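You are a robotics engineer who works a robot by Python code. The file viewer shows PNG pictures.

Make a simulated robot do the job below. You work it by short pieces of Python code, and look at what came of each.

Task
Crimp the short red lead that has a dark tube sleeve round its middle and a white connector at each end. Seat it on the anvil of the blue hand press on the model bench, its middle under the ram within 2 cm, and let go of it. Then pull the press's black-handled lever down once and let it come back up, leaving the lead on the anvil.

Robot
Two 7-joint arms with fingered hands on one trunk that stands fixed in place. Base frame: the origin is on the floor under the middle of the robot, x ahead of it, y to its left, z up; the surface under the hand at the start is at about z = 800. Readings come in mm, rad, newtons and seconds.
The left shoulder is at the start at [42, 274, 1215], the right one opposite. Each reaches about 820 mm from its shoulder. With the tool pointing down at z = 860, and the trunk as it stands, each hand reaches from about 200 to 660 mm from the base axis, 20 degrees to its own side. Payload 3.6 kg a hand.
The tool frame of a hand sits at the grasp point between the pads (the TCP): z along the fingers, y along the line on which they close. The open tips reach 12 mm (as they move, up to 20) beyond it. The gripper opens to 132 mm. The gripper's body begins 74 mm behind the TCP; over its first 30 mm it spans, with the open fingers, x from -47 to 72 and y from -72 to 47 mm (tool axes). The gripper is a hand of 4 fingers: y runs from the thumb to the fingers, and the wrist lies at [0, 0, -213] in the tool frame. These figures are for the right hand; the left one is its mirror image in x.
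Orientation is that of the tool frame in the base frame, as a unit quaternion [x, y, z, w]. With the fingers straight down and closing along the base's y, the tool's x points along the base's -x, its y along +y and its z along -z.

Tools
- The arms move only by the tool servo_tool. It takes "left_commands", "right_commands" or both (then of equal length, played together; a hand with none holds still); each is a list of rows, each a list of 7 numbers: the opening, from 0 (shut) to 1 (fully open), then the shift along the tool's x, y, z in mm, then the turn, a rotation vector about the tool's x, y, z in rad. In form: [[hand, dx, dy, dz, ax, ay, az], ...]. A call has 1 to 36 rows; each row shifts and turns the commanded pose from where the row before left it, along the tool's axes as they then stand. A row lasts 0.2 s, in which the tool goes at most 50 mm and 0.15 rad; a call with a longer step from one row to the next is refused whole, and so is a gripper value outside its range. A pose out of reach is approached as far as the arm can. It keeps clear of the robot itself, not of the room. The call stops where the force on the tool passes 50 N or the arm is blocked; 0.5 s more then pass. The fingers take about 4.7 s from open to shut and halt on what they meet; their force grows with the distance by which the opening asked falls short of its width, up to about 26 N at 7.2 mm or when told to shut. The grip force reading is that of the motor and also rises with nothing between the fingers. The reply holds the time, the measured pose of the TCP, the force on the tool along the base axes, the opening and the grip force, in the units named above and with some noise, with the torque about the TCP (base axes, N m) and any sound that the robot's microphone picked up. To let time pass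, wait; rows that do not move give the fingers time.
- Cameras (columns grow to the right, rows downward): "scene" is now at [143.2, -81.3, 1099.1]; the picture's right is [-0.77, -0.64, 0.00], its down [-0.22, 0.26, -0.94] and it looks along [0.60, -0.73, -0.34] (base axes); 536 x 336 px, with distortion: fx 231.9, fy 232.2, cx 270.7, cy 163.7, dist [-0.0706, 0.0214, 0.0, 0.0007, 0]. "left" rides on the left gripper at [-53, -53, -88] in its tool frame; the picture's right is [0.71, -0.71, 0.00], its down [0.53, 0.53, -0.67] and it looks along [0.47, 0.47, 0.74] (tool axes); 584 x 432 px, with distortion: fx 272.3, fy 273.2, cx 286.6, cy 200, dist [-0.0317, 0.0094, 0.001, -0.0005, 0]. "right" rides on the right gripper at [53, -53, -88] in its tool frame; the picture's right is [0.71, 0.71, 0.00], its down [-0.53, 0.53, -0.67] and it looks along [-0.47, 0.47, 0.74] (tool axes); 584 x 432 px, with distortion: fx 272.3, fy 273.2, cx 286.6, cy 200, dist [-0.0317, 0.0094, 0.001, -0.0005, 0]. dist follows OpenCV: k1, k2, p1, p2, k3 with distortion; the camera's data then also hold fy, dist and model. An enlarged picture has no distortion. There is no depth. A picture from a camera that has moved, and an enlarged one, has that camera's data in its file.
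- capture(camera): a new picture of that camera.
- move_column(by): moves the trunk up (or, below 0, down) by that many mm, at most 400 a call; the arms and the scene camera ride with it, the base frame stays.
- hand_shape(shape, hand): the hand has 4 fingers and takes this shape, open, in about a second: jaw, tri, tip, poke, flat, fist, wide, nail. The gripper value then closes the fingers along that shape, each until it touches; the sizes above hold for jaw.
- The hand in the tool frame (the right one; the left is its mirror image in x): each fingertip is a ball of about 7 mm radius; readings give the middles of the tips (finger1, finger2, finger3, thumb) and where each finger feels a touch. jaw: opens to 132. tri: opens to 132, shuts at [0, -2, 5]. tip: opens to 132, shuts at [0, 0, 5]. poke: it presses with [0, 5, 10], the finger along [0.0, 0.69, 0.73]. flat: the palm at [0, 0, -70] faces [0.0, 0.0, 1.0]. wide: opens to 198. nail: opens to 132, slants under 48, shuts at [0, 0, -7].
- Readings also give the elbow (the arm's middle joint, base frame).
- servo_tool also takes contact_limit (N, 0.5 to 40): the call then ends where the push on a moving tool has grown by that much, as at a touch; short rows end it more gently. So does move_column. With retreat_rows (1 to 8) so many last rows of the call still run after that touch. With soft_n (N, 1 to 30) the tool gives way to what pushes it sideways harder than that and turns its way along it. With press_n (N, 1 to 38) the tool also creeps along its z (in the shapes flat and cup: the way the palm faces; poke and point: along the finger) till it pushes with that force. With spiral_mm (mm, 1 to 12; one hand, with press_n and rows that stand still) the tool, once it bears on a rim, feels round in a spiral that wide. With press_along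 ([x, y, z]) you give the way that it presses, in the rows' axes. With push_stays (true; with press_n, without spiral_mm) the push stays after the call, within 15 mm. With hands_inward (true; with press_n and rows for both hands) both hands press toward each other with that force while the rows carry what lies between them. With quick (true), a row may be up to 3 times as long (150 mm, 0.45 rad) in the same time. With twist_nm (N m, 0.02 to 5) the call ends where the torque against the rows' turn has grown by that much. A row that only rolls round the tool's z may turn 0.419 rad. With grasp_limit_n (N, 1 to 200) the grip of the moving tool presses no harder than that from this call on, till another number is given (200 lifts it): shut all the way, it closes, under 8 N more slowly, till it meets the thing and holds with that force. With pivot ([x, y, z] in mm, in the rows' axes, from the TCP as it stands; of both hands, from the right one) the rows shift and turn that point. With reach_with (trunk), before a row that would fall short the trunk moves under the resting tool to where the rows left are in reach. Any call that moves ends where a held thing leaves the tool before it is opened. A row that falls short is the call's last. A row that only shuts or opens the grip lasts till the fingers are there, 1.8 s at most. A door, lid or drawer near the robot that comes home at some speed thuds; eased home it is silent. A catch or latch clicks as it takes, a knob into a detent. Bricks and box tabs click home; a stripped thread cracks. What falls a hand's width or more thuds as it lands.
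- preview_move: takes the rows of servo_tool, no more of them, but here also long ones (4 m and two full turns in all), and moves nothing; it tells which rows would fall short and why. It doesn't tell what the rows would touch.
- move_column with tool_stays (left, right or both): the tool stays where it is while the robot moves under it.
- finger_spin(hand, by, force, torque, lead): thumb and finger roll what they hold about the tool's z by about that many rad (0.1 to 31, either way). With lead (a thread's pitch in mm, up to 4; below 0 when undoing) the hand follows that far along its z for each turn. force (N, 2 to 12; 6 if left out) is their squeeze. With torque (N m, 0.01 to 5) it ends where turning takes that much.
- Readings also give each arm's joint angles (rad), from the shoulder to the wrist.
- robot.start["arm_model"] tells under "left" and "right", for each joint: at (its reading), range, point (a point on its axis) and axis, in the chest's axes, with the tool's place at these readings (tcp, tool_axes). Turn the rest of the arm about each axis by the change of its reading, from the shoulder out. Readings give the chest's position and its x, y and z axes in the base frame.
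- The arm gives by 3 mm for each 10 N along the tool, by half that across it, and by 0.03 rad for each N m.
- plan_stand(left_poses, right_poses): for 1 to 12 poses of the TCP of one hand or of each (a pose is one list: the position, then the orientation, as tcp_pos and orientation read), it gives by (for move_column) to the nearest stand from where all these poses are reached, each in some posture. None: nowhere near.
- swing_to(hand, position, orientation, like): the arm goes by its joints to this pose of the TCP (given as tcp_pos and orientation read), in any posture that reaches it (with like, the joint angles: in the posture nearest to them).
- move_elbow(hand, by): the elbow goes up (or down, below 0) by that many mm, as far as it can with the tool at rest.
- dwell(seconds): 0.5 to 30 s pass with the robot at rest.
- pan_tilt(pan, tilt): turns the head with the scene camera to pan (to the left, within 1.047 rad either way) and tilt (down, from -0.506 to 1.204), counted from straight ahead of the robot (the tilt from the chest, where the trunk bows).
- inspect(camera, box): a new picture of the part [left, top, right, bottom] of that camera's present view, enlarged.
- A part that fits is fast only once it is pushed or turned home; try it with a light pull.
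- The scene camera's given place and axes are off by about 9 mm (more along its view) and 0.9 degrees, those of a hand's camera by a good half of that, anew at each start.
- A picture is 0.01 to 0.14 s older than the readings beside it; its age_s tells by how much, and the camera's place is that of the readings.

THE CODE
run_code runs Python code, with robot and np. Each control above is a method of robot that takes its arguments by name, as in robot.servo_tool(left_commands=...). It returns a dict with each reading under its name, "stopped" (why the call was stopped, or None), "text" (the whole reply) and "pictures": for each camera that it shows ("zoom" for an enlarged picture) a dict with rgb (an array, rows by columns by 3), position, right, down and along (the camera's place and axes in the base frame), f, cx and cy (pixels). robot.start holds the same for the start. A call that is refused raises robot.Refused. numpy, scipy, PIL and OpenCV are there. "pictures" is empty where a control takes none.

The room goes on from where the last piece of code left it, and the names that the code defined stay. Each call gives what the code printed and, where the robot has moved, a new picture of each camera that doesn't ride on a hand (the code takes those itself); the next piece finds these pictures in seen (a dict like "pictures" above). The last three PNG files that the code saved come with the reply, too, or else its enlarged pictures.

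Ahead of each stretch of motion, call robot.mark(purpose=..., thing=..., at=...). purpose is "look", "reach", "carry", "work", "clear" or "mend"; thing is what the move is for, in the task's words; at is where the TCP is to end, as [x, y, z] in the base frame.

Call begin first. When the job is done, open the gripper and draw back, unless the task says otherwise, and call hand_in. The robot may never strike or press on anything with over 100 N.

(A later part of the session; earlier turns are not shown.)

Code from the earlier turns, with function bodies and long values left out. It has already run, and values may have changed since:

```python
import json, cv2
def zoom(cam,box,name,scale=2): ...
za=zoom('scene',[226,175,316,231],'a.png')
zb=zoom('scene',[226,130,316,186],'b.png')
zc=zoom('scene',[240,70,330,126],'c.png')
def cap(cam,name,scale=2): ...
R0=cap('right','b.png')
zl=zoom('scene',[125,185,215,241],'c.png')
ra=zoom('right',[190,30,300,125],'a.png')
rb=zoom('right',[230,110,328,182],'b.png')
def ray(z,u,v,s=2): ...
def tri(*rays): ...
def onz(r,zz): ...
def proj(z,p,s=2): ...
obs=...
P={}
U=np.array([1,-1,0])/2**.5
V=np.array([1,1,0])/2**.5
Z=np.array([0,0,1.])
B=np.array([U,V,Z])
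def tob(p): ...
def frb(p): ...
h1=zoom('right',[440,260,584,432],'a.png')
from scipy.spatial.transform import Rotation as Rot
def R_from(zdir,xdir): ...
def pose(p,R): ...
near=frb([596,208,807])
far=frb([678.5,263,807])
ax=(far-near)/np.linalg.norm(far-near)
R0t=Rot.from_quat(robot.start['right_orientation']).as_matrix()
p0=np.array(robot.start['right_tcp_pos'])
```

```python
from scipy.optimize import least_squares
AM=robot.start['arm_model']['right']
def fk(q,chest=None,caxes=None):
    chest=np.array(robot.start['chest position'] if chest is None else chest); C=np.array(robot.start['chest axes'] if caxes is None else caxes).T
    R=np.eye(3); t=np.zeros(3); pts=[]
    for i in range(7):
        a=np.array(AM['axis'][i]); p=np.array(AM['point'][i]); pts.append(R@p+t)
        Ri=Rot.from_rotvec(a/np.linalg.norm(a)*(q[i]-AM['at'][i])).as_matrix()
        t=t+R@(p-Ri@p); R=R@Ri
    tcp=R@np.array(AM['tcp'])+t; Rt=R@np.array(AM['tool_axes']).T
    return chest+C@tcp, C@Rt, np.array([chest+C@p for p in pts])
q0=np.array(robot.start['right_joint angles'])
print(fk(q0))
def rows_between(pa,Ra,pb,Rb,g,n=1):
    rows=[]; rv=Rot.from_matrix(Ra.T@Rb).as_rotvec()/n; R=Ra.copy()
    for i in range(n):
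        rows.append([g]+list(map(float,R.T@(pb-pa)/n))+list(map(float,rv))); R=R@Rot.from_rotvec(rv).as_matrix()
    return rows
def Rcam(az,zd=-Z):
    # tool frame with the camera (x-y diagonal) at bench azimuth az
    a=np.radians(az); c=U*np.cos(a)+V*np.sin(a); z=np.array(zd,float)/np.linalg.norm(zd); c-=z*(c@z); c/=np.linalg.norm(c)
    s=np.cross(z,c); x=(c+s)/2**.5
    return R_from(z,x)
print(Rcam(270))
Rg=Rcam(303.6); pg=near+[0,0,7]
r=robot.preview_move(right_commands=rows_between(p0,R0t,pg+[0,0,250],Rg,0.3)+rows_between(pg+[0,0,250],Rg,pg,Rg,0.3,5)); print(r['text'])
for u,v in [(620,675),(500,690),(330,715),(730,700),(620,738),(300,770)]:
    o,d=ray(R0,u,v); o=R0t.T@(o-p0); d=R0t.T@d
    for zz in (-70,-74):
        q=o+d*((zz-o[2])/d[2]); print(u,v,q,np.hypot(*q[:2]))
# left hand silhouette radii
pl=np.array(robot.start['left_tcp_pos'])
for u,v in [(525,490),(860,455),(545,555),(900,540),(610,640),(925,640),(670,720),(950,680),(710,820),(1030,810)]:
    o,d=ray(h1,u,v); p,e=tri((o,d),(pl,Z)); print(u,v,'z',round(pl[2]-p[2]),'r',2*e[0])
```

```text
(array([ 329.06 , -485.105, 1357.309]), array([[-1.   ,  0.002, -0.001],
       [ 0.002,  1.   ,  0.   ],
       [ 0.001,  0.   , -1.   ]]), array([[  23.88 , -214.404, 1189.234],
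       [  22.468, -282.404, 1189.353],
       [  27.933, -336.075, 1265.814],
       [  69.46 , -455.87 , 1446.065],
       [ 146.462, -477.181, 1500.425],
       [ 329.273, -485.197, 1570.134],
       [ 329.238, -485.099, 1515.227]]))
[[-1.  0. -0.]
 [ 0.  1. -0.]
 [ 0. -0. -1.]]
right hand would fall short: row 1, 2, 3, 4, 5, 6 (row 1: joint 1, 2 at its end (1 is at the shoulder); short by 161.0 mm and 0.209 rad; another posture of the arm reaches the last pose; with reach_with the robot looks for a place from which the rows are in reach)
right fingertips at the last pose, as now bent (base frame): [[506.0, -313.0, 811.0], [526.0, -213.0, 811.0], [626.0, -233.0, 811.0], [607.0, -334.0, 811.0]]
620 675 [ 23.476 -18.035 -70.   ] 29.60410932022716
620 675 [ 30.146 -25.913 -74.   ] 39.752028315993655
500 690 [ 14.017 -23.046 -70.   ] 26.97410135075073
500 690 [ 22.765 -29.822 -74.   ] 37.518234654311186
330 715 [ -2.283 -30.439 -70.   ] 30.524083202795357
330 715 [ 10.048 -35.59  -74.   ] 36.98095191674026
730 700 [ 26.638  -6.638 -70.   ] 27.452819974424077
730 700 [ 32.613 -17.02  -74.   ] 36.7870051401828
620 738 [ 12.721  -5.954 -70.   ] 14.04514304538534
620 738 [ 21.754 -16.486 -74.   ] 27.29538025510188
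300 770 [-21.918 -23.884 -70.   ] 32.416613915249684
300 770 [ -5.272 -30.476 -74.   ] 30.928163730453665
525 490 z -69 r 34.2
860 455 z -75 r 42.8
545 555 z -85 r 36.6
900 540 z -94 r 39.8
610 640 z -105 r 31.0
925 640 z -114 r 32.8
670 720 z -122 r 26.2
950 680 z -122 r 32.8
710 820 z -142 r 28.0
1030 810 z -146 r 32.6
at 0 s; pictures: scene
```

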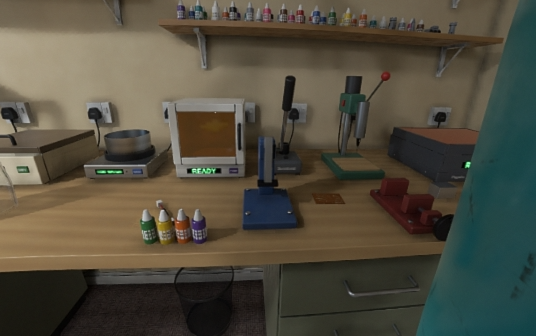

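```python
lo=np.array(AM['range'])[:,0]; hi=np.array(AM['range'])[:,1]
chest0=np.array(robot.start['chest position'])
def ik(p,R,qi,dz=0,w=0.0,qref=None,fix=None):
    ch=chest0+[0,0,dz]; qref=qi if qref is None else qref
    def f(q):
        t,Rt,pts=fk(q,ch)
        e=[t-p,300*Rot.from_matrix(Rt@R.T).as_rotvec(),w*(q-qref)]
        if fix is not None: e.append([100*(q[fix[0]]-fix[1])])
        return np.concatenate(e)
    s=least_squares(f,np.clip(qi,lo+1e-3,hi-1e-3),bounds=(lo,hi),max_nfev=80)
    return s.x,np.linalg.norm(s.fun[:6])
def segdist(a,b,c,d,n=30):
    A=a+np.linspace(0,1,n)[:,None]*(b-a); C=c+np.linspace(0,1,n)[:,None]*(d-c)
    return np.linalg.norm(A[:,None]-C[None],axis=2).min()
piv=P['elbow']; htop=P['htop']
al=np.radians(35); out=-U*np.sin(al)+V*np.cos(al)
pp=frb([662,-1,829])+55*out; th=np.radians(5)
Rp=Rcam(215,-Z*np.cos(th)-out*np.sin(th))
for dz in (0,-100,-200):
  for nm,p,R in [('grasp',pg,Rg),('above',pg+[0,0,120],Rg),('place',pp,Rp)]:
    print(dz,nm)
    for q3 in np.arange(-1.6,2.01,0.4):
        q,e=ik(p,R,np.array([1.2,0.5,q3,1.0,0,1.2,0.]),dz,fix=(2,q3))
        if e<1:
            t,Rt,pts=fk(q,chest0+[0,0,dz]); print('   ',q,'elbow',tob(pts[3]).round(),'lever',round(segdist(pts[3],pts[5],piv,htop)))
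```

```text
0 grasp
    [ 1.293  0.686 -1.6    1.006 -1.468  1.137  1.544] elbow [ 509.  -41. 1145.] lever 87
    [ 1.117  0.656 -1.2    1.004 -1.787  1.328  1.532] elbow [ 503.  -55. 1102.] lever 85
    [ 0.964  0.555 -0.8    0.998 -2.117  1.514  1.457] elbow [ 484.  -57. 1058.] lever 110
    [ 0.858  0.393 -0.4    0.991 -2.491  1.671  1.315] elbow [ 453.  -44. 1021.] lever 146
    [ 0.963 -0.157  0.8    0.998  2.563  1.693  0.705] elbow [ 351.   54. 1016.] lever 222
    [ 1.117 -0.25   1.2    1.005  2.24   1.569  0.568] elbow [ 336.   83. 1046.] lever 231
    [ 1.293 -0.278  1.6    1.007  1.955  1.417  0.48 ] elbow [ 332.  104. 1082.] lever 235
    [ 1.468 -0.241  2.     1.004  1.67   1.246  0.437] elbow [ 339.  116. 1121.] lever 235
0 above
    [ 1.496  0.843 -1.6    1.204 -1.373  1.29   1.607] elbow [ 523.  -62. 1221.] lever 122
    [ 1.29   0.809 -1.2    1.201 -1.652  1.499  1.619] elbow [ 524.  -71. 1170.] lever 89
    [ 1.108  0.697 -0.8    1.194 -1.957  1.716  1.567] elbow [ 512.  -67. 1116.] lever 77
    [ 0.981  0.506 -0.4    1.186 -2.339  1.925  1.427] elbow [ 483.  -46. 1066.] lever 104
    [ 1.108 -0.168  0.8    1.194  2.481  1.98   0.626] elbow [ 355.   79. 1054.] lever 216
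    [ 1.29  -0.277  1.2    1.202  2.139  1.82   0.471] elbow [ 330.  108. 1091.] lever 231
    [ 1.496 -0.309  1.6    1.204  1.86   1.637  0.387] elbow [ 318.  127. 1136.] lever 238
    [ 1.701 -0.266  2.     1.201  1.593  1.437  0.356] elbow [ 319.  135. 1186.] lever 242
0 place
    [ 0.726 -0.092  0.8    1.481  2.557  1.898  1.885] elbow [348.  -1. 962.] lever 96
    [ 0.951 -0.231  1.2    1.489  2.237  1.711  1.677] elbow [ 333.   54. 1004.] lever 96
    [ 1.201 -0.271  1.6    1.492  1.994  1.498  1.548] elbow [ 333.   91. 1057.] lever 96
    [ 1.449 -0.218  2.     1.488  1.767  1.259  1.471] elbow [ 346.  112. 1118.] lever 96
-100 grasp
    [ 1.462  0.823 -1.6    1.185 -1.393  1.263  1.604] elbow [ 522.  -59. 1109.] lever 68
    [ 1.258  0.79  -1.2    1.183 -1.677  1.471  1.612] elbow [ 522.  -70. 1059.] lever 82
    [ 1.079  0.678 -0.8    1.176 -1.985  1.686  1.554] elbow [ 508.  -67. 1005.] lever 112
    [ 0.953  0.489 -0.4    1.168 -2.366  1.889  1.411] elbow [478. -47. 957.] lever 152
    [ 1.078 -0.173  0.8    1.176  2.495  1.937  0.636] elbow [352.  75. 945.] lever 235
    [ 1.258 -0.28   1.2    1.183  2.158  1.782  0.483] elbow [329. 105. 982.] lever 241
    [ 1.462 -0.312  1.6    1.186  1.879  1.604  0.397] elbow [ 319.  124. 1026.] lever 243
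    [ 1.664 -0.269  2.     1.182  1.612  1.407  0.363] elbow [ 321.  133. 1075.] lever 243
-100 above
    [ 1.671  0.906 -1.6    1.218 -1.267  1.439  1.591] elbow [ 518.  -69. 1176.] lever 96
    [ 1.463  0.873 -1.2    1.216 -1.533  1.639  1.625] elbow [ 526.  -72. 1126.] lever 68
    [ 1.279  0.763 -0.8    1.208 -1.829  1.857  1.6  ] elbow [ 521.  -62. 1073.] lever 70
    [ 1.463 -0.227  1.2    1.216  2.047  1.987  0.433] elbow [ 341.  120. 1043.] lever 232
    [ 1.671 -0.26   1.6    1.219  1.752  1.789  0.362] elbow [ 322.  134. 1090.] lever 238
    [ 1.878 -0.215  2.     1.215  1.476  1.579  0.353] elbow [ 316.  135. 1142.] lever 240
-100 place
    [ 1.122 -0.213  1.2    1.615  2.079  1.893  1.56 ] elbow [347.  79. 948.] lever 96
    [ 1.392 -0.257  1.6    1.618  1.833  1.642  1.457] elbow [ 337.  113. 1010.] lever 96
    [ 1.66  -0.198  2.     1.614  1.607  1.372  1.416] elbow [ 341.  126. 1080.] lever 96
-200 grasp
    [ 1.637  0.898 -1.6    1.225 -1.288  1.407  1.598] elbow [ 520.  -68. 1066.] lever 81
    [ 1.427  0.865 -1.2    1.223 -1.555  1.61   1.628] elbow [ 527.  -73. 1015.] lever 96
    [ 1.242  0.753 -0.8    1.215 -1.852  1.83   1.598] elbow [520. -63. 961.] lever 122
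    [ 1.427 -0.241  1.2    1.223  2.064  1.957  0.438] elbow [338. 119. 931.] lever 244
    [ 1.637 -0.275  1.6    1.226  1.774  1.761  0.363] elbow [321. 133. 978.] lever 246
    [ 1.844 -0.23   2.     1.222  1.501  1.551  0.35 ] elbow [ 316.  136. 1030.] lever 245
-200 above
    [ 1.841  0.905 -1.6    1.104 -1.174  1.615  1.529] elbow [ 502.  -64. 1123.] lever 86
    [ 1.65   0.876 -1.2    1.101 -1.446  1.796  1.578] elbow [ 514.  -61. 1079.] lever 75
    [ 1.482  0.775 -0.8    1.094 -1.75   1.995  1.572] elbow [ 516.  -46. 1033.] lever 91
    [ 1.841 -0.152  1.6    1.104  1.654  1.923  0.392] elbow [ 335.  128. 1050.] lever 234
    [ 2.031 -0.108  2.     1.101  1.353  1.719  0.406] elbow [ 324.  122. 1098.] lever 235
-200 place
    [ 1.599 -0.196  1.6    1.635  1.64   1.746  1.4  ] elbow [346. 124. 974.] lever 96
    [ 1.873 -0.134  2.     1.63   1.402  1.458  1.415] elbow [ 338.  126. 1050.] lever 96
at 0 s; pictures: none, as the robot has not moved
```

```python
for az in (215,35):
  Rp=Rcam(az,-Z*np.cos(th)-out*np.sin(th))
  for dz in (50,0,-100):
    print(az,dz)
    for q3 in (-2.5,-2.3,-2.0,-1.6,-1.2,-0.8,-0.4,0,0.4,2.0,2.4):
      for q5 in (-1.5,1.5):
        q,e=ik(pp,Rp,np.array([1.2,0.5,q3,1.0,q5,1.2,0.]),dz,fix=(2,q3))
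        if e<1:
            t,Rt,pts=fk(q,chest0+[0,0,dz]); print('   ',q,'elbow',tob(pts[3]).round(),'lever',round(segdist(pts[3],pts[5],piv,htop))); break
def simswing(qa,qb,dz=0,n=11):
    ch=chest0+[0,0,dz]; a=fk(qa,ch)[0]; b=fk(qb,ch)[0]
    for s in np.linspace(0,1,n):
        t,Rt,pts=fk(qa+s*(qb-qa),ch)
        print(round(s,2),'tcp',tob(t).round(),'z',tob(Rt[:,2]).round(2),'wrist',tob(pts[5]).round(),'elbow',tob(pts[3]).round(),'dev',round(segdist(t,t,a,b)),'lever',round(min(segdist(pts[3],pts[5],piv,htop),segdist(t,pts[5],piv,htop),segdist(pts[1],pts[3],piv,htop))))
for q3,q5 in ((2.0,1.5),(-2.2,-1.5)):
    q,e=ik(pg+[0,0,170],Rg,np.array([1.2,0.5,q3,1.0,q5,1.2,0.]),0,fix=(2,q3)); print(q,e); simswing(q0,q)
```

```text
215 50
    [ 1.591  0.851 -2.5    1.371  2.161 -0.569 -0.186] elbow [ 526.  -73. 1281.] lever 55
    [ 1.503  0.937 -2.3    1.375  1.94  -0.68  -0.086] elbow [ 534. -101. 1266.] lever 43
    [ 1.347  1.024 -2.     1.382  1.71  -0.843 -0.024] elbow [ 539. -135. 1240.] lever 27
    [ 1.115  1.067 -1.6    1.385  1.486 -1.047 -0.017] elbow [ 536. -168. 1200.] lever 14
    [ 0.88   1.035 -1.2    1.382  1.287 -1.246 -0.057] elbow [ 525. -190. 1154.] lever 23
    [ 0.672  0.921 -0.8    1.374 -2.081  1.452  2.994] elbow [ 503. -198. 1102.] lever 38
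    [ 0.522  0.716 -0.4    1.365 -2.385  1.663  2.83 ] elbow [ 467. -187. 1046.] lever 56
    [ 0.466  0.432 -0.     1.361 -2.798  1.827  2.56 ] elbow [ 419. -145.  999.] lever 75
    [ 1.347 -0.205  2.     1.38  -1.322 -1.188 -1.623] elbow [ 351.   99. 1139.] lever 96
    [ 1.549 -0.062  2.4    1.372 -1.598 -0.928 -1.655] elbow [ 381.  102. 1198.] lever 96
215 0
    [ 1.713  0.935 -2.5    1.477  2.123 -0.638 -0.159] elbow [ 525.  -90. 1270.] lever 48
    [ 1.617  1.023 -2.3    1.482  1.927 -0.753 -0.07 ] elbow [ 533. -117. 1253.] lever 35
    [ 1.449  1.11  -2.     1.489  1.723 -0.917 -0.012] elbow [ 540. -150. 1224.] lever 20
    [ 1.201  1.153 -1.6    1.492  1.526 -1.117  0.001] elbow [ 540. -180. 1182.] lever 14
    [ 0.951  1.121 -1.2    1.489  1.349 -1.314 -0.027] elbow [ 532. -200. 1135.] lever 24
    [ 0.726  1.007 -0.8    1.481  1.141 -1.527 -0.101] elbow [ 515. -208. 1080.] lever 38
    [ 0.562  0.792 -0.4    1.471 -2.296  1.761  2.888] elbow [ 483. -194. 1017.] lever 56
    [ 0.5    0.483 -0.     1.467 -2.736  1.961  2.601] elbow [ 434. -148.  961.] lever 76
    [ 1.449 -0.218  2.     1.487 -1.375 -1.259 -1.67 ] elbow [ 346.  111. 1118.] lever 96
    [ 1.667 -0.063  2.4    1.478 -1.646 -0.979 -1.688] elbow [ 374.  111. 1184.] lever 96
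215 -100
    [ 1.949  1.075 -2.5    1.601  2.123 -0.822 -0.171] elbow [ 512. -127. 1234.] lever 33
    [ 1.843  1.162 -2.3    1.607  1.966 -0.934 -0.096] elbow [ 522. -151. 1214.] lever 23
    [ 1.659  1.245 -2.     1.614  1.8   -1.087 -0.037] elbow [ 531. -177. 1182.] lever 16
    [ 1.391  1.285 -1.6    1.618  1.639 -1.27  -0.007] elbow [ 537. -200. 1139.] lever 22
    [ 1.122  1.255 -1.2    1.615  1.492 -1.454 -0.008] elbow [ 537. -213. 1092.] lever 29
    [ 0.877  1.146 -0.8    1.606  1.313 -1.664 -0.045] elbow [ 530. -216. 1037.] lever 40
    [ 0.693  0.93  -0.4    1.595 -2.102  1.924  2.986] elbow [ 511. -199.  968.] lever 55
    [ 1.659 -0.198  2.     1.613 -1.534 -1.372 -1.725] elbow [ 341.  126. 1080.] lever 96
    [ 1.898 -0.027  2.4    1.603 -1.816 -1.063 -1.69 ] elbow [ 361.  115. 1158.] lever 96
35 50
    [ 1.591  0.851 -2.5    1.37  -0.98   0.569 -0.186] elbow [ 526.  -73. 1281.] lever 54
    [ 1.503  0.937 -2.3    1.375 -1.201  0.68  -0.086] elbow [ 534. -101. 1266.] lever 43
    [ 1.347  1.024 -2.     1.382 -1.432  0.843 -0.024] elbow [ 539. -135. 1240.] lever 27
    [ 1.115  1.067 -1.6    1.385 -1.655  1.047 -0.017] elbow [ 537. -168. 1200.] lever 14
    [ 0.881  1.035 -1.2    1.383 -1.854  1.245 -0.057] elbow [ 525. -190. 1154.] lever 23
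    [ 0.672  0.922 -0.8    1.375 -2.081  1.452 -0.147] elbow [ 503. -199. 1102.] lever 38
    [ 0.522  0.716 -0.4    1.366 -2.385  1.663 -0.311] elbow [ 467. -187. 1046.] lever 56
    [ 0.466  0.432 -0.     1.362 -2.798  1.827 -0.582] elbow [ 419. -145.  999.] lever 75
    [ 1.347 -0.206  2.     1.382  1.82   1.188 -1.624] elbow [ 350.   99. 1139.] lever 96
    [ 1.549 -0.062  2.4    1.373  1.545  0.928 -1.657] elbow [ 381.  102. 1199.] lever 96
35 0
    [ 1.713  0.935 -2.5    1.477 -1.018  0.638 -0.159] elbow [ 525.  -90. 1270.] lever 48
    [ 1.617  1.023 -2.3    1.482 -1.214  0.753 -0.071] elbow [ 533. -118. 1253.] lever 35
    [ 1.449  1.11  -2.     1.489 -1.418  0.917 -0.012] elbow [ 540. -150. 1224.] lever 20
    [ 1.201  1.153 -1.6    1.493 -1.615  1.117  0.001] elbow [ 540. -181. 1182.] lever 13
    [ 0.951  1.121 -1.2    1.49  -1.792  1.314 -0.027] elbow [ 532. -200. 1135.] lever 24
    [ 0.726  1.007 -0.8    1.481 -2.001  1.527 -0.101] elbow [ 515. -208. 1080.] lever 38
    [ 0.562  0.793 -0.4    1.472 -2.295  1.761 -0.253] elbow [ 483. -195. 1017.] lever 56
    [ 0.5    0.483 -0.     1.467 -2.736  1.961 -0.541] elbow [ 434. -148.  961.] lever 76
    [ 1.449 -0.218  2.     1.489  1.767  1.259 -1.671] elbow [ 346.  112. 1118.] lever 96
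    [ 1.667 -0.063  2.4    1.48   1.497  0.979 -1.689] elbow [ 374.  111. 1184.] lever 96
35 -100
    [ 1.95   1.076 -2.5    1.601 -1.018  0.823 -0.172] elbow [ 512. -127. 1234.] lever 33
    [ 1.843  1.163 -2.3    1.607 -1.175  0.934 -0.097] elbow [ 522. -151. 1214.] lever 22
    [ 1.66   1.245 -2.     1.614 -1.341  1.087 -0.038] elbow [ 531. -177. 1182.] lever 16
    [ 1.392  1.285 -1.6    1.618 -1.502  1.271 -0.007] elbow [ 537. -200. 1139.] lever 22
    [ 1.122  1.256 -1.2    1.615 -1.649  1.454 -0.009] elbow [ 537. -213. 1092.] lever 29
    [ 0.877  1.147 -0.8    1.606 -1.828  1.664 -0.045] elbow [ 530. -216. 1037.] lever 39
    [ 0.693  0.931 -0.4    1.595 -2.101  1.923 -0.155] elbow [ 511. -199.  968.] lever 55
    [ 1.66  -0.199  2.     1.614  1.607  1.372 -1.726] elbow [ 341.  126. 1080.] lever 96
    [ 1.899 -0.027  2.4    1.604  1.326  1.063 -1.691] elbow [ 361.  115. 1158.] lever 96
[ 1.792 -0.248  2.     1.223  1.537  1.509  0.348] 4.443592857446774e-13
0.0 tcp [ 576. -110. 1357.] z [-0. -0. -1.] wrist [ 576. -110. 1570.] elbow [ 371. -273. 1446.] dev 0 lever 266
0.1 tcp [ 533.  -90. 1407.] z [-0.17  0.52 -0.84] wrist [ 569. -201. 1585.] elbow [ 394. -335. 1398.] dev 69 lever 315
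0.2 tcp [ 478. -122. 1475.] z [-0.44  0.78 -0.44] wrist [ 572. -288. 1569.] elbow [ 425. -368. 1333.] dev 154 lever 396
0.3 tcp [ 434. -215. 1519.] z [-0.73  0.68 -0.02] wrist [ 590. -360. 1523.] elbow [ 462. -365. 1264.] dev 239 lever 369
0.4 tcp [ 426. -339. 1499.] z [-0.93  0.28  0.22] wrist [ 625. -399. 1452.] elbow [ 498. -326. 1202.] dev 308 lever 319
0.5 tcp [ 469. -440. 1410.] z [-0.95 -0.23  0.19] wrist [ 672. -391. 1369.] elbow [ 525. -257. 1159.] dev 350 lever 240
0.6 tcp [ 553. -463. 1275.] z [-0.78 -0.62 -0.07] wrist [ 720. -331. 1290.] elbow [ 534. -168. 1138.] dev 362 lever 151
0.7 tcp [ 646. -382. 1138.] z [-0.49 -0.76 -0.44] wrist [ 750. -221. 1231.] elbow [ 519.  -70. 1141.] dev 356 lever 89
0.8 tcp [ 704. -211. 1038.] z [-0.2  -0.62 -0.76] wrist [ 746.  -78. 1199.] elbow [ 476.   20. 1162.] dev 308 lever 76
0.9 tcp [691.   5. 991.] z [-0.02 -0.32 -0.95] wrist [ 695.   74. 1192.] elbow [ 406.   92. 1190.] dev 180 lever 46
1.0 tcp [596. 208. 984.] z [-0. -0. -1.] wrist [ 596.  208. 1197.] elbow [ 316.  136. 1214.] dev 0 lever 243
[ 1.887  0.785 -2.2    1.219 -0.848  1.08   1.447] 2.327441680899898e-12
0.0 tcp [ 576. -110. 1357.] z [-0. -0. -1.] wrist [ 576. -110. 1570.] elbow [ 371. -273. 1446.] dev 0 lever 266
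0.1 tcp [ 616. -170. 1324.] z [-0.02  0.18 -0.98] wrist [ 619. -208. 1533.] elbow [ 384. -326. 1413.] dev 79 lever 259
0.2 tcp [ 650. -200. 1265.] z [-0.06  0.33 -0.94] wrist [ 662. -271. 1466.] elbow [ 405. -359. 1368.] dev 148 lever 237
0.3 tcp [ 676. -194. 1193.] z [-0.12  0.44 -0.89] wrist [ 703. -288. 1382.] elbow [ 432. -370. 1320.] dev 197 lever 198
0.4 tcp [ 690. -153. 1121.] z [-0.21  0.5  -0.84] wrist [ 735. -258. 1300.] elbow [ 464. -358. 1276.] dev 215 lever 146
0.5 tcp [ 688.  -85. 1060.] z [-0.3   0.5  -0.81] wrist [ 752. -191. 1233.] elbow [ 495. -324. 1243.] dev 202 lever 74
0.6 tcp [ 670.   -7. 1014.] z [-0.38  0.44 -0.81] wrist [ 750. -101. 1188.] elbow [ 521. -274. 1226.] dev 165 lever 33
0.7 tcp [642.  68. 985.] z [-0.4   0.34 -0.85] wrist [ 727.   -5. 1165.] elbow [ 536. -213. 1227.] dev 117 lever 85
0.8 tcp [613. 130. 969.] z [-0.36  0.22 -0.91] wrist [ 689.   84. 1162.] elbow [ 538. -149. 1245.] dev 72 lever 100
0.9 tcp [595. 176. 967.] z [-0.22  0.09 -0.97] wrist [ 642.  156. 1174.] elbow [ 523.  -88. 1276.] dev 36 lever 141
1.0 tcp [596. 208. 984.] z [-0. -0. -1.] wrist [ 596.  208. 1197.] elbow [ 492.  -34. 1316.] dev 0 lever 203
at 0 s; pictures: none, as the robot has not moved
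```

```python
def Rplace(al,ph,th):
    al_,ph_,th_=np.radians([al,ph,th]); out=-U*np.sin(al_)+V*np.cos(al_); side=-U*np.cos(al_)-V*np.sin(al_)
    R=Rcam(180+al)
    R=Rot.from_rotvec(np.cross(Z,side)*ph_).as_matrix()@R
    R=Rot.from_rotvec(np.cross(Z,out)*th_).as_matrix()@R
    return R,out
for al_,ph_ in ((20,22),(20,30),(30,30)):
  Rp,out=Rplace(al_,ph_,2); pp=frb([662,-1,825])+53*out-8*Rp[:,2]
  for dz in (0,-150):
    print(al_,ph_,dz)
    for q3 in (-2.3,-1.6,-1.2,-0.8,-0.4,0):
        q,e=ik(pp,Rp,np.array([1.0,0.8,q3,1.5,-1.5,1.2,2.5]),dz,fix=(2,q3))
        t,Rt,pts=fk(q,chest0+[0,0,dz]); print('   ',q,round(e,1),'elbow',tob(pts[3]).round(),'lever',round(segdist(pts[3],pts[5],piv,htop)))
for hh in (300,380):
  for q3 in (-1.4,-2.0):
    q,e=ik(pg+[0,0,hh],Rg,np.array([1.8,0.8,q3,1.0,-1.0,1.2,1.4]),0,fix=(2,q3)); print(hh,q,e); simswing(q0,q,n=7)
```

```text
20 22 0
    [ 1.691  0.994 -2.566  1.442 -0.917  0.333  3.002] 76.8 elbow [ 530. -111. 1267.] lever 15
    [ 1.181  1.241 -1.667  1.377 -1.47   0.756  3.002] 102.3 elbow [ 538. -208. 1189.] lever 20
    [ 0.758  1.145 -0.955  1.386 -1.879  1.082  3.002] 97.2 elbow [ 521. -233. 1111.] lever 3
    [ 0.361  0.647 -0.189  1.678 -2.701  1.614  3.002] 25.4 elbow [ 435. -211.  964.] lever 88
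    [ 0.332  0.594 -0.129  1.723 -2.761  1.65   3.002] 9.9 elbow [ 422. -208.  952.] lever 92
    [ 0.312  0.482 -0.013  1.745 -2.862  1.696  2.914] 0.9 elbow [ 401. -192.  934.] lever 91
20 22 -150
    [ 2.083  1.214 -2.566  1.603 -1.008  0.674  3.002] 77.2 elbow [ 502. -173. 1209.] lever 3
    [ 1.515  1.479 -1.694  1.603 -1.402  1.02   3.002] 99.3 elbow [ 521. -250. 1125.] lever 14
    [ 1.16   1.46  -1.204  1.6   -1.559  1.184  3.002] 101.8 elbow [ 524. -263. 1081.] lever 12
    [ 0.586  0.717 -0.078  1.822 -2.599  2.007  3.002] 30.1 elbow [ 481. -178.  863.] lever 97
    [ 0.553  0.695 -0.029  1.858 -2.613  2.007  3.002] 18.9 elbow [ 474. -181.  854.] lever 93
    [ 0.524  0.678  0.017  1.888 -2.617  2.007  3.002] 13.4 elbow [ 469. -185.  847.] lever 88
20 30 0
    [ 1.667  1.027 -2.566  1.452 -0.971  0.212  3.002] 103.7 elbow [ 532. -122. 1262.] lever 9
    [ 1.111  1.296 -1.609  1.432 -1.56   0.641  3.002] 124.6 elbow [ 534. -230. 1186.] lever 17
    [ 0.29   0.615 -0.197  1.761 -2.846  1.527  3.002] 34.7 elbow [ 417. -221.  950.] lever 111
    [ 0.267  0.589 -0.154  1.789 -2.862  1.54   3.002] 22.3 elbow [ 409. -222.  944.] lever 109
    [ 0.25   0.573 -0.117  1.81  -2.862  1.549  3.002] 12.4 elbow [ 404. -224.  940.] lever 105
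    [ 0.235  0.556 -0.082  1.828 -2.862  1.558  3.002] 9.1 elbow [ 398. -225.  936.] lever 101
20 30 -150
    [ 2.085  1.275 -2.566  1.638 -1.097  0.579  3.002] 102.9 elbow [ 503. -191. 1206.] lever 2
    [ 1.458  1.562 -1.647  1.692 -1.488  0.905  3.002] 118.4 elbow [ 512. -276. 1124.] lever 12
    [ 1.09   1.534 -1.165  1.691 -1.618  1.052  3.002] 118.8 elbow [ 515. -286. 1085.] lever 10
    [ 0.503  0.653 -0.058  1.97  -2.77   1.972  3.002] 25.2 elbow [ 461. -182.  838.] lever 124
    [ 0.485  0.639 -0.017  1.992 -2.765  1.981  3.002] 12.9 elbow [ 457. -184.  833.] lever 117
    [ 0.469  0.629  0.024  2.012 -2.754  1.988  3.002] 0.8 elbow [ 453. -187.  830.] lever 111
30 30 0
    [ 1.688  1.086 -2.566  1.549 -1.158  0.158  3.002] 89.9 elbow [ 533. -139. 1271.] lever 4
    [ 1.025  1.36  -1.508  1.579 -1.721  0.631  3.002] 99.3 elbow [ 528. -254. 1185.] lever 4
    [ 0.534  1.176 -0.761  1.622 -2.122  0.999  3.002] 80.0 elbow [ 502. -276. 1090.] lever 32
    [ 0.253  0.79  -0.282  1.818 -2.648  1.389  3.002] 22.3 elbow [ 435. -263.  978.] lever 97
    [ 0.215  0.735 -0.22   1.862 -2.704  1.431  3.002] 6.7 elbow [ 421. -262.  964.] lever 102
    [ 0.178  0.488 -0.002  1.877 -2.862  1.529  2.77 ] 0.2 elbow [ 376. -226.  922.] lever 103
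30 30 -150
    [ 2.06   1.444 -2.451  1.786 -1.345  0.601  3.002] 83.5 elbow [ 500. -240. 1193.] lever 14
    [ 1.41   1.621 -1.595  1.835 -1.586  0.868  3.002] 88.1 elbow [ 505. -294. 1124.] lever 17
    [ 1.055  1.592 -1.154  1.833 -1.671  0.99   3.002] 86.9 elbow [ 507. -302. 1091.] lever 19
    [ 0.471  0.873 -0.138  1.98  -2.473  1.791  3.002] 28.9 elbow [ 482. -233.  875.] lever 102
    [ 0.436  0.822 -0.072  2.028 -2.513  1.835  3.002] 13.0 elbow [ 472. -232.  861.] lever 104
    [ 0.411  0.765 -0.     2.06  -2.546  1.878  2.973] 0.0 elbow [ 463. -227.  847.] lever 103
300 [ 1.708  0.905 -1.4    1.137 -1.324  1.668  1.575] 3.5607137761926257e-13
0.0 tcp [ 576. -110. 1357.] z [-0. -0. -1.] wrist [ 576. -110. 1570.] elbow [ 371. -273. 1446.] dev 0 lever 266
0.17 tcp [ 625. -195. 1314.] z [-0.02  0.21 -0.98] wrist [ 629. -240. 1522.] elbow [ 393. -345. 1391.] dev 107 lever 266
0.33 tcp [ 666. -208. 1229.] z [-0.11  0.35 -0.93] wrist [ 688. -282. 1427.] elbow [ 434. -368. 1320.] dev 185 lever 223
0.5 tcp [ 689. -141. 1146.] z [-0.23  0.38 -0.89] wrist [ 737. -223. 1336.] elbow [ 483. -338. 1260.] dev 216 lever 145
0.67 tcp [ 683.  -25. 1097.] z [-0.31  0.31 -0.9 ] wrist [ 748.  -90. 1289.] elbow [ 524. -263. 1233.] dev 182 lever 70
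0.83 tcp [ 648.  101. 1089.] z [-0.25  0.15 -0.96] wrist [ 701.   70. 1292.] elbow [ 538. -165. 1246.] dev 101 lever 141
1.0 tcp [ 596.  208. 1114.] z [-0. -0. -1.] wrist [ 596.  208. 1327.] elbow [ 513.  -67. 1292.] dev 0 lever 208
300 [ 2.003  0.87  -2.     1.134 -0.908  1.41   1.449] 1.7081448980835051e-13
0.0 tcp [ 576. -110. 1357.] z [-0. -0. -1.] wrist [ 576. -110. 1570.] elbow [ 371. -273. 1446.] dev 0 lever 266
0.17 tcp [ 629. -196. 1305.] z [-0.04  0.28 -0.96] wrist [ 637. -255. 1510.] elbow [ 393. -350. 1388.] dev 113 lever 260
0.33 tcp [ 670. -193. 1209.] z [-0.15  0.45 -0.88] wrist [ 702. -289. 1396.] elbow [ 436. -370. 1314.] dev 192 lever 202
0.5 tcp [ 685. -103. 1123.] z [-0.3   0.49 -0.82] wrist [ 749. -207. 1297.] elbow [ 489. -328. 1260.] dev 208 lever 107
0.67 tcp [ 663.   25. 1080.] z [-0.4   0.38 -0.84] wrist [ 748.  -56. 1258.] elbow [ 528. -243. 1249.] dev 157 lever 74
0.83 tcp [ 622.  136. 1077.] z [-0.32  0.18 -0.93] wrist [ 690.   98. 1275.] elbow [ 530. -143. 1286.] dev 78 lever 168
1.0 tcp [ 596.  208. 1114.] z [-0. -0. -1.] wrist [ 596.  208. 1327.] elbow [ 484.  -57. 1355.] dev 0 lever 244
380 [ 1.851  0.86  -1.4    0.958 -1.281  1.816  1.496] 1.155010016522986e-13
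0.0 tcp [ 576. -110. 1357.] z [-0. -0. -1.] wrist [ 576. -110. 1570.] elbow [ 371. -273. 1446.] dev 0 lever 266
0.17 tcp [ 623. -200. 1322.] z [-0.02  0.24 -0.97] wrist [ 627. -251. 1529.] elbow [ 393. -348. 1389.] dev 107 lever 275
0.33 tcp [ 665. -212. 1243.] z [-0.12  0.4  -0.91] wrist [ 690. -297. 1436.] elbow [ 436. -368. 1317.] dev 177 lever 235
0.5 tcp [ 691. -142. 1169.] z [-0.25  0.44 -0.86] wrist [ 745. -235. 1352.] elbow [ 487. -331. 1261.] dev 214 lever 155
0.67 tcp [ 687.  -22. 1135.] z [-0.34  0.35 -0.87] wrist [ 760.  -95. 1320.] elbow [ 527. -249. 1243.] dev 187 lever 92
0.83 tcp [ 651.  105. 1146.] z [-0.28  0.17 -0.95] wrist [ 711.   69. 1347.] elbow [ 533. -146. 1270.] dev 108 lever 156
1.0 tcp [ 596.  208. 1194.] z [-0. -0. -1.] wrist [ 596.  208. 1407.] elbow [ 494.  -51. 1329.] dev 0 lever 249
380 [ 2.103  0.829 -2.     0.955 -0.847  1.596  1.372] 4.660254267922358e-13
0.0 tcp [ 576. -110. 1357.] z [-0. -0. -1.] wrist [ 576. -110. 1570.] elbow [ 371. -273. 1446.] dev 0 lever 266
0.17 tcp [ 626. -201. 1312.] z [-0.05  0.3  -0.95] wrist [ 636. -264. 1515.] elbow [ 393. -352. 1386.] dev 113 lever 268
0.33 tcp [ 668. -199. 1221.] z [-0.18  0.49 -0.85] wrist [ 705. -303. 1403.] elbow [ 439. -369. 1311.] dev 186 lever 213
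0.5 tcp [ 685. -107. 1145.] z [-0.34  0.52 -0.78] wrist [ 758. -218. 1311.] elbow [ 493. -322. 1260.] dev 214 lever 119
0.67 tcp [ 667.   22. 1116.] z [-0.44  0.39 -0.81] wrist [ 762.  -62. 1287.] elbow [ 529. -231. 1258.] dev 173 lever 87
0.83 tcp [ 628.  135. 1133.] z [-0.35  0.18 -0.92] wrist [ 702.   96. 1328.] elbow [ 523. -130. 1305.] dev 95 lever 175
1.0 tcp [ 596.  208. 1194.] z [-0. -0. -1.] wrist [ 596.  208. 1407.] elbow [ 465.  -48. 1380.] dev 0 lever 260
at 0 s; pictures: none, as the robot has not moved
```

```python
def Rplace(al,ph,th):
    al_,ph_,th_=np.radians([al,ph,th]); out=-U*np.sin(al_)+V*np.cos(al_); side=-U*np.cos(al_)-V*np.sin(al_)
    R=Rcam(al)
    R=Rot.from_rotvec(np.cross(Z,side)*ph_).as_matrix()@R
    R=Rot.from_rotvec(np.cross(Z,out)*th_).as_matrix()@R
    return R,out
for al_,ph_,th_ in ((0,25,3),(15,25,3),(15,32,3),(30,25,3),(30,25,8)):
  Rp,out=Rplace(al_,ph_,th_); pp=frb([660,-1,825])+53*out-8*Rp[:,2]
  for dz in (0,-150):
    print(al_,ph_,th_,dz,'wrist',tob(pp-213*Rp[:,2]))
    for q3 in (-2.0,-1.2,-0.8,-0.4,-0.2):
        q,e=ik(pp,Rp,np.array([1.0,0.8,q3,1.5,-1.5,1.2,0]),dz,fix=(2,q3))
        t,Rt,pts=fk(q,chest0+[0,0,dz]); print('   ',q,round(e,1),'elbow',tob(pts[3]).round(),'lever',round(segdist(pts[3],pts[5],piv,htop)))
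# left forearm radius
AL=robot.start['arm_model']['left']; C0=np.array(robot.start['chest axes']).T
le=chest0+C0@np.array(AL['point'][3]); lw=chest0+C0@np.array(AL['point'][5])
print(proj(h1,le),proj(h1,lw),proj(R0,le),proj(R0,lw))
for u,v in [(1060,552),(1120,600),(1168,640)]:
    o,d=ray(h1,u,v); p,e=tri((o,d),(lw,(le-lw)/np.linalg.norm(le-lw))); print(np.linalg.norm(p-lw),2*e[0])
for cam,b,n in [('scene',[340,150,470,250],'a.png'),('scene',[140,0,520,110],'b.png')]:
    globals()['z_'+n[0]]=zoom(cam,b,n)
```

```text
0 25 3 0 wrist [ 566.601   62.483 1025.02 ]
    [ 1.435  1.104 -2.     1.668 -2.054  0.952  1.136] 0.0 elbow [ 540. -149. 1220.] lever 45
    [ 0.895  1.116 -1.2    1.669 -2.276  1.312  0.869] 0.0 elbow [ 529. -207. 1123.] lever 61
    [ 0.648  0.99  -0.8    1.66  -2.444  1.488  0.69 ] 0.0 elbow [ 506. -218. 1062.] lever 79
    [ 0.463  0.743 -0.4    1.65  -2.713  1.659  0.419] 0.0 elbow [ 462. -205.  991.] lever 99
    [ 0.415  0.602 -0.228  1.647 -2.862  1.714  0.263] 1.7 elbow [ 436. -189.  963.] lever 106
0 25 3 -150 wrist [ 566.601   62.483 1025.02 ]
    [ 1.77   1.303 -2.     1.838 -1.8    1.143  0.935] 0.0 elbow [ 523. -192. 1157.] lever 56
    [ 1.184  1.313 -1.2    1.84  -1.993  1.493  0.814] 0.0 elbow [ 535. -223. 1063.] lever 70
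    [ 0.912  1.201 -0.8    1.83  -2.134  1.686  0.709] 0.0 elbow [ 532. -224. 1004.] lever 81
    [ 0.7    0.961 -0.4    1.818 -2.396  1.925  0.505] 0.0 elbow [ 513. -204.  926.] lever 97
    [ 0.641  0.828 -0.242  1.815 -2.554  2.007  0.368] 3.4 elbow [ 498. -188.  892.] lever 103
15 25 3 0 wrist [ 553.353   36.146 1025.02 ]
    [ 1.416  1.18  -2.     1.78  -2.188  0.868  0.987] 0.0 elbow [ 540. -174. 1224.] lever 51
    [ 0.85   1.192 -1.2    1.781 -2.309  1.196  0.683] 0.0 elbow [ 526. -232. 1130.] lever 71
    [ 0.588  1.068 -0.8    1.771 -2.427  1.367  0.5  ] 0.0 elbow [ 503. -245. 1070.] lever 84
    [ 0.388  0.814 -0.4    1.76  -2.64   1.556  0.228] 0.0 elbow [ 459. -236.  995.] lever 98
    [ 0.33   0.629 -0.2    1.756 -2.803  1.641  0.038] 0.0 elbow [ 426. -215.  956.] lever 104
15 25 3 -150 wrist [ 553.353   36.146 1025.02 ]
    [ 1.768  1.391 -2.     1.95  -1.872  1.052  0.739] 0.0 elbow [ 519. -219. 1157.] lever 68
    [ 1.155  1.401 -1.2    1.951 -1.993  1.365  0.613] 0.0 elbow [ 529. -248. 1072.] lever 79
    [ 0.868  1.297 -0.8    1.941 -2.092  1.546  0.519] 0.0 elbow [ 527. -252. 1016.] lever 86
    [ 0.639  1.061 -0.4    1.928 -2.292  1.794  0.341] 0.0 elbow [ 512. -237.  937.] lever 96
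    [ 0.569  0.869 -0.2    1.923 -2.474  1.942  0.177] 0.0 elbow [ 494. -212.  888.] lever 102
15 32 3 0 wrist [ 530.622   29.358 1012.162]
    [ 1.383  1.177 -2.     1.848 -2.418  0.942  1.173] 0.0 elbow [ 540. -176. 1216.] lever 67
    [ 0.802  1.19  -1.2    1.849 -2.5    1.216  0.796] 0.0 elbow [ 523. -239. 1121.] lever 92
    [ 0.533  1.061 -0.8    1.839 -2.6    1.357  0.577] 0.0 elbow [ 497. -254. 1060.] lever 106
    [ 0.325  0.793 -0.4    1.827 -2.792  1.507  0.262] 0.0 elbow [ 446. -246.  983.] lever 120
    [ 0.279  0.675 -0.257  1.825 -2.862  1.547  0.116] 4.9 elbow [ 424. -235.  958.] lever 118
15 32 3 -150 wrist [ 530.622   29.358 1012.162]
    [ 1.744  1.403 -2.     2.041 -2.08   1.077  0.902] 0.0 elbow [ 520. -223. 1153.] lever 87
    [ 1.117  1.413 -1.2    2.042 -2.158  1.363  0.717] 0.0 elbow [ 528. -255. 1067.] lever 99
    [ 0.821  1.307 -0.8    2.031 -2.239  1.529  0.595] 0.0 elbow [ 524. -260. 1011.] lever 107
    [ 0.582  1.062 -0.4    2.018 -2.422  1.758  0.377] 0.0 elbow [ 507. -247.  929.] lever 117
    [ 0.507  0.857 -0.2    2.013 -2.598  1.894  0.184] 0.0 elbow [ 485. -222.  876.] lever 122
30 25 3 0 wrist [ 547.373    7.278 1025.02 ]
    [ 1.39   1.262 -2.     1.861 -2.289  0.762  0.796] 0.0 elbow [ 538. -200. 1227.] lever 61
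    [ 0.803  1.274 -1.2    1.863 -2.314  1.056  0.466] 0.0 elbow [ 522. -257. 1140.] lever 78
    [ 0.531  1.155 -0.8    1.852 -2.383  1.221  0.286] 0.0 elbow [ 501. -272. 1083.] lever 86
    [ 0.319  0.903 -0.4    1.84  -2.537  1.427  0.024] 0.0 elbow [ 459. -268. 1007.] lever 93
    [ 0.255  0.711 -0.2    1.836 -2.669  1.538 -0.161] 0.0 elbow [ 426. -248.  964.] lever 94
30 25 3 -150 wrist [ 547.373    7.278 1025.02 ]
    [ 1.759  1.488 -2.     2.033 -1.905  0.949  0.491] 0.0 elbow [ 512. -249. 1156.] lever 77
    [ 1.122  1.496 -1.2    2.034 -1.968  1.217  0.375] 0.0 elbow [ 520. -275. 1082.] lever 84
    [ 0.82   1.405 -0.8    2.023 -2.029  1.379  0.297] 0.0 elbow [ 519. -281. 1033.] lever 87
    [ 0.574  1.185 -0.4    2.009 -2.169  1.623  0.154] 0.0 elbow [ 509. -272.  957.] lever 92
    [ 0.497  0.993 -0.2    2.004 -2.307  1.792  0.019] 0.0 elbow [ 495. -251.  905.] lever 94
30 25 8 0 wrist [ 538.677   22.341 1023.345]
    [ 1.401  1.217 -2.     1.858 -2.287  0.865  0.793] 0.0 elbow [ 539. -186. 1224.] lever 63
    [ 0.817  1.229 -1.2    1.859 -2.358  1.169  0.464] 0.0 elbow [ 524. -245. 1132.] lever 83
    [ 0.546  1.105 -0.8    1.849 -2.45   1.332  0.274] 0.0 elbow [ 500. -260. 1073.] lever 94
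    [ 0.336  0.844 -0.4    1.837 -2.637  1.523 -0.008] 0.0 elbow [ 455. -253.  995.] lever 106
    [ 0.273  0.649 -0.2    1.833 -2.789  1.614 -0.208] 0.0 elbow [ 419. -232.  954.] lever 109
30 25 8 -150 wrist [ 538.677   22.341 1023.345]
    [ 1.766  1.438 -2.     2.033 -1.936  1.036  0.519] 0.0 elbow [ 516. -233. 1157.] lever 80
    [ 1.136  1.448 -1.2    2.034 -2.017  1.325  0.386] 0.0 elbow [ 525. -262. 1076.] lever 90
    [ 0.838  1.348 -0.8    2.023 -2.094  1.497  0.293] 0.0 elbow [ 523. -267. 1023.] lever 95
    [ 0.597  1.114 -0.4    2.01  -2.263  1.744  0.121] 0.0 elbow [ 510. -254.  943.] lever 103
    [ 0.522  0.915 -0.2    2.005 -2.428  1.904 -0.041] 0.0 elbow [ 492. -231.  891.] lever 108
[1121.539  804.08 ] [1124.547 1296.874] [1178.011  837.47 ] [1185.077 1039.095]
637.5120548763128 20.2
583.0829247975115 0.0
532.5186173475586 14.0
a.png 3.17 times; it has an f, cx and cy of its own 734.6 -173.5 45.2 (332, 536, 3)
b.png 1.34 times; it has an f, cx and cy of its own 309.8 183.4 245.1 (332, 536, 3)
at 0 s; pictures: a.png, b.png
```

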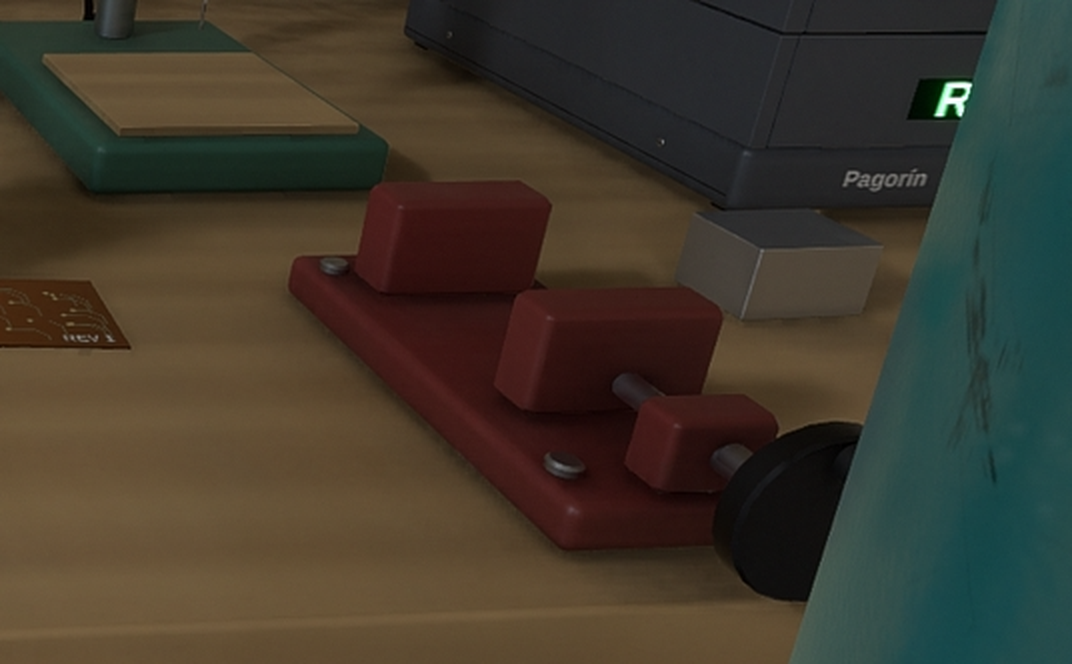

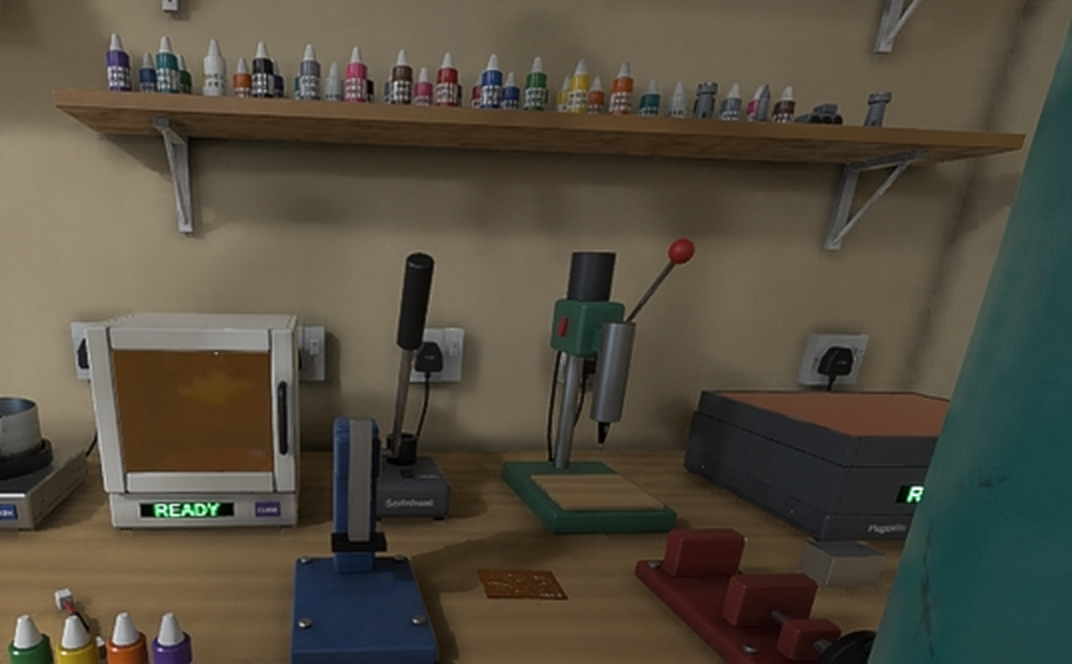

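```python
p,e=tri(ray(z_b,55,92),ray(R0,57,728)); print('shelf',tob(p),e)
print('drill front',tob(onz(ray(z_b,610,533),800)),'cure',tob(onz(ray(z_b,297,528),800)),tob(onz(ray(z_b,112,528),800)),'vice',tob(onz(ray(z_a,565,548),800)),'edge',tob(onz(ray(z_a,400,625),800)))
Rg=Rcam(123.6)
def swingstats(qa,qb):
    a=fk(qa)[0]; b=fk(qb)[0]; dev=0; lv=1e9; zm=1e9; um=0
    for s in np.linspace(0,1,21):
        t,Rt,pts=fk(qa+s*(qb-qa)); dev=max(dev,segdist(t,t,a,b)); zm=min(zm,t[2]); um=max(um,tob(pts[5])[0])
        tips=[t+Rt@np.array(o) for o in ([73,0,5],[0,73,5],[-73,0,5],[0,-73,5],[0,0,5])]
        lv=min(lv,segdist(pts[3],pts[5],piv,htop)-45,*[segdist(x,x,piv,htop)-7 for x in tips])
    return round(dev),round(lv),round(zm),round(um)
for tg in ([596,208,1194],[596,208,1150],[560,160,1170],[540,120,1170],[520,120,1150],[500,100,1170],[560,100,1200],[540,180,1150]):
    for q3 in (-1.3,-1.6,-1.9):
        q,e=ik(frb(tg),Rg,np.array([1.8,0.8,q3,1.0,-1.0,1.2,-1.6]),0,fix=(2,q3)); print(tg,q,round(e,1),swingstats(q0,q))
```

```text
shelf [1017.016  323.251 1288.814] [1.5, 1.5]
drill front [ 805.391 -309.766  800.   ] cure [855.982  62.01  800.   ] [877.341 285.632 800.   ] vice [ 522.892 -286.161  800.   ] edge [ 493.506 -212.552  800.   ]
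[596, 208, 1194] [ 1.808  0.851 -1.3    0.957 -1.353  1.857 -1.635] 0.0 (214, 55, 1135, 760)
[596, 208, 1194] [ 1.936  0.866 -1.6    0.958 -1.139  1.737 -1.677] 0.0 (214, 55, 1129, 763)
[596, 208, 1194] [ 2.063  0.845 -1.9    0.956 -0.922  1.629 -1.742] 0.0 (214, 39, 1120, 767)
[596, 208, 1150] [ 1.726  0.883 -1.3    1.07  -1.368  1.777 -1.585] 0.0 (215, 37, 1111, 753)
[596, 208, 1150] [ 1.867  0.898 -1.6    1.071 -1.163  1.646 -1.627] 0.0 (213, 40, 1107, 756)
[596, 208, 1150] [ 2.007  0.875 -1.9    1.069 -0.953  1.527 -1.694] 0.0 (211, 26, 1099, 759)
[560, 160, 1170] [ 1.753  1.077 -1.3    1.406 -1.271  1.777 -1.423] 0.0 (179, 47, 1145, 712)
[560, 160, 1170] [ 1.933  1.094 -1.6    1.407 -1.124  1.638 -1.478] 0.0 (179, 36, 1142, 715)
[560, 160, 1170] [ 2.111  1.069 -1.9    1.405 -0.968  1.508 -1.553] 0.0 (180, 22, 1136, 720)
[540, 120, 1170] [ 1.754  1.217 -1.3    1.618 -1.219  1.755 -1.347] 0.0 (160, 37, 1156, 683)
[540, 120, 1170] [ 1.956  1.233 -1.6    1.62  -1.11   1.622 -1.404] 0.0 (160, 31, 1154, 687)
[540, 120, 1170] [ 2.156  1.209 -1.9    1.617 -0.992  1.496 -1.477] 0.0 (163, 16, 1149, 694)
[520, 120, 1150] [ 1.726  1.227 -1.3    1.721 -1.222  1.705 -1.27 ] 0.0 (157, 18, 1143, 673)
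[520, 120, 1150] [ 1.936  1.244 -1.6    1.723 -1.121  1.568 -1.327] 0.0 (158, 17, 1142, 678)
[520, 120, 1150] [ 2.145  1.218 -1.9    1.72  -1.01   1.437 -1.4  ] 0.0 (160, 4, 1138, 684)
[500, 100, 1170] [ 1.782  1.288 -1.3    1.809 -1.16   1.724 -1.221] 0.0 (143, 35, 1164, 657)
[500, 100, 1170] [ 2.     1.304 -1.6    1.811 -1.077  1.596 -1.283] 0.0 (145, 31, 1162, 662)
[500, 100, 1170] [ 2.217  1.28  -1.9    1.808 -0.985  1.473 -1.356] 0.0 (148, 26, 1159, 669)
[560, 100, 1200] [ 1.798  1.257 -1.3    1.545 -1.202  1.824 -1.435] 0.0 (156, 65, 1177, 685)
[560, 100, 1200] [ 1.995  1.272 -1.6    1.547 -1.095  1.702 -1.491] 0.0 (158, 55, 1173, 690)
[560, 100, 1200] [ 2.192  1.249 -1.9    1.544 -0.982  1.585 -1.56 ] 0.0 (161, 43, 1167, 697)
[540, 180, 1150] [ 1.731  1.026 -1.3    1.441 -1.285  1.735 -1.351] 0.0 (184, 28, 1131, 711)
[540, 180, 1150] [ 1.913  1.044 -1.6    1.442 -1.132  1.587 -1.407] 0.0 (182, 23, 1129, 714)
[540, 180, 1150] [ 2.094  1.018 -1.9    1.44  -0.968  1.449 -1.487] 0.0 (182, 10, 1124, 719)
at 0 s; pictures: none, as the robot has not moved
```

```python
tg=frb([570,120,1210])
q,e=ik(tg,Rg,np.array([1.8,0.8,-1.5,1.0,-1.0,1.2,-1.6]),0,fix=(2,-1.5)); print(q,e,swingstats(q0,q))
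S=robot.start
def upd(r,full=False):
    global S,pc,Rc,qc
    S=r; pc=np.array(r['right_tcp_pos']); Rc=Rot.from_quat(r['right_orientation']).as_matrix(); qc=np.array(r['right_joint angles'])
    if full: print(r['text'])
    else:
        print('\n'.join(l for l in r['text'].split('\n') if not l.startswith(('left','chest axes','head','trunk'))))
    el=np.array(r['right_elbow']); print('stopped',r['stopped'],'tcp',tob(pc),'zdir',tob(Rc[:,2]),'elbow',tob(el),'forearm-lever',round(segdist(el,pc-213*Rc[:,2],piv,htop)))
robot.mark(purpose='reach',thing='the short red lead',at=[float(x) for x in pg])
r=robot.swing_to(hand='right',position=pose(tg,Rg)[:3],orientation=pose(tg,Rg)[3:],like=[float(x) for x in q]); upd(r,True)
R1=cap('right','a.png')
```

```text
[ 1.938  1.194 -1.5    1.422 -1.139  1.768 -1.512] 1.706480130505781e-13 (166, 64, 1175, 704)
t: 5.5
left_tcp_pos: [353.2, -45.0, 1238.5]
left_orientation: [0.0, 1.0, 0.0, -0.001]
left_wrist_force: [-0.2, -0.7, -0.2]
left_moment: [-0.02, -0.02, 0.0]
left_gripper_width: 131.9
left_grasp_force: 0.1
left_shape: jaw
left_fingertips: [[-73.3, -0.8, 4.8], [-0.1, 72.7, 4.7], [73.4, -0.4, 5.0], [-0.2, -73.4, 5.2]]
left_joint angles: [2.021, 0.367, -1.016, 1.361, -1.178, 1.888, -0.017]
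left_elbow: [320.0, 228.3, 1351.9]
right_tcp_pos: [487.9, -317.1, 1209.6]
right_orientation: [0.957, 0.289, 0.0, -0.002]
right_wrist_force: [-0.1, -0.9, -0.8]
right_moment: [0.01, 0.04, -0.01]
right_gripper_width: 132.0
right_grasp_force: 0.1
right_shape: jaw
right_fingertips: [[71.8, -0.1, 5.4], [-0.2, 72.2, 5.0], [-72.8, 0.1, 5.0], [0.1, -73.2, 4.9]]
right_joint angles: [1.95, 1.196, -1.511, 1.421, -1.127, 1.766, -1.513]
right_elbow: [247.0, -464.7, 1355.5]
trunk travel left (down, up): [-464.0, 212.0]
chest position: [5.0, 0.1, 1188.2]
chest axes: [[0.9998, -0.0002, -0.0182], [0.0002, 1.0, 0.0001], [0.0182, -0.0001, 0.9998]]
head pan, tilt: [-0.881, 0.347]
stopped None tcp [ 569.221  120.774 1209.6  ] zdir [-0.004  0.002 -1.   ] elbow [ 503.248 -153.937 1355.5  ] forearm-lever 285
a.png {'position': array([ 503. , -245.2, 1296.3]), 'right': array([ 0.98 , -0.197, -0.003]), 'down': array([-0.145, -0.734,  0.664]), 'along': array([-0.133, -0.65 , -0.748]), 'f': 272.3, 'cx': 286.6, 'cy': 200.0, 'fy': 273.2, 'dist': array([-0.032,  0.009,  0.001, -0.001,  0.   ]), 'model': 'radial', 'age_s': 0.073}
at 6 s; pictures: scene, a.png
```

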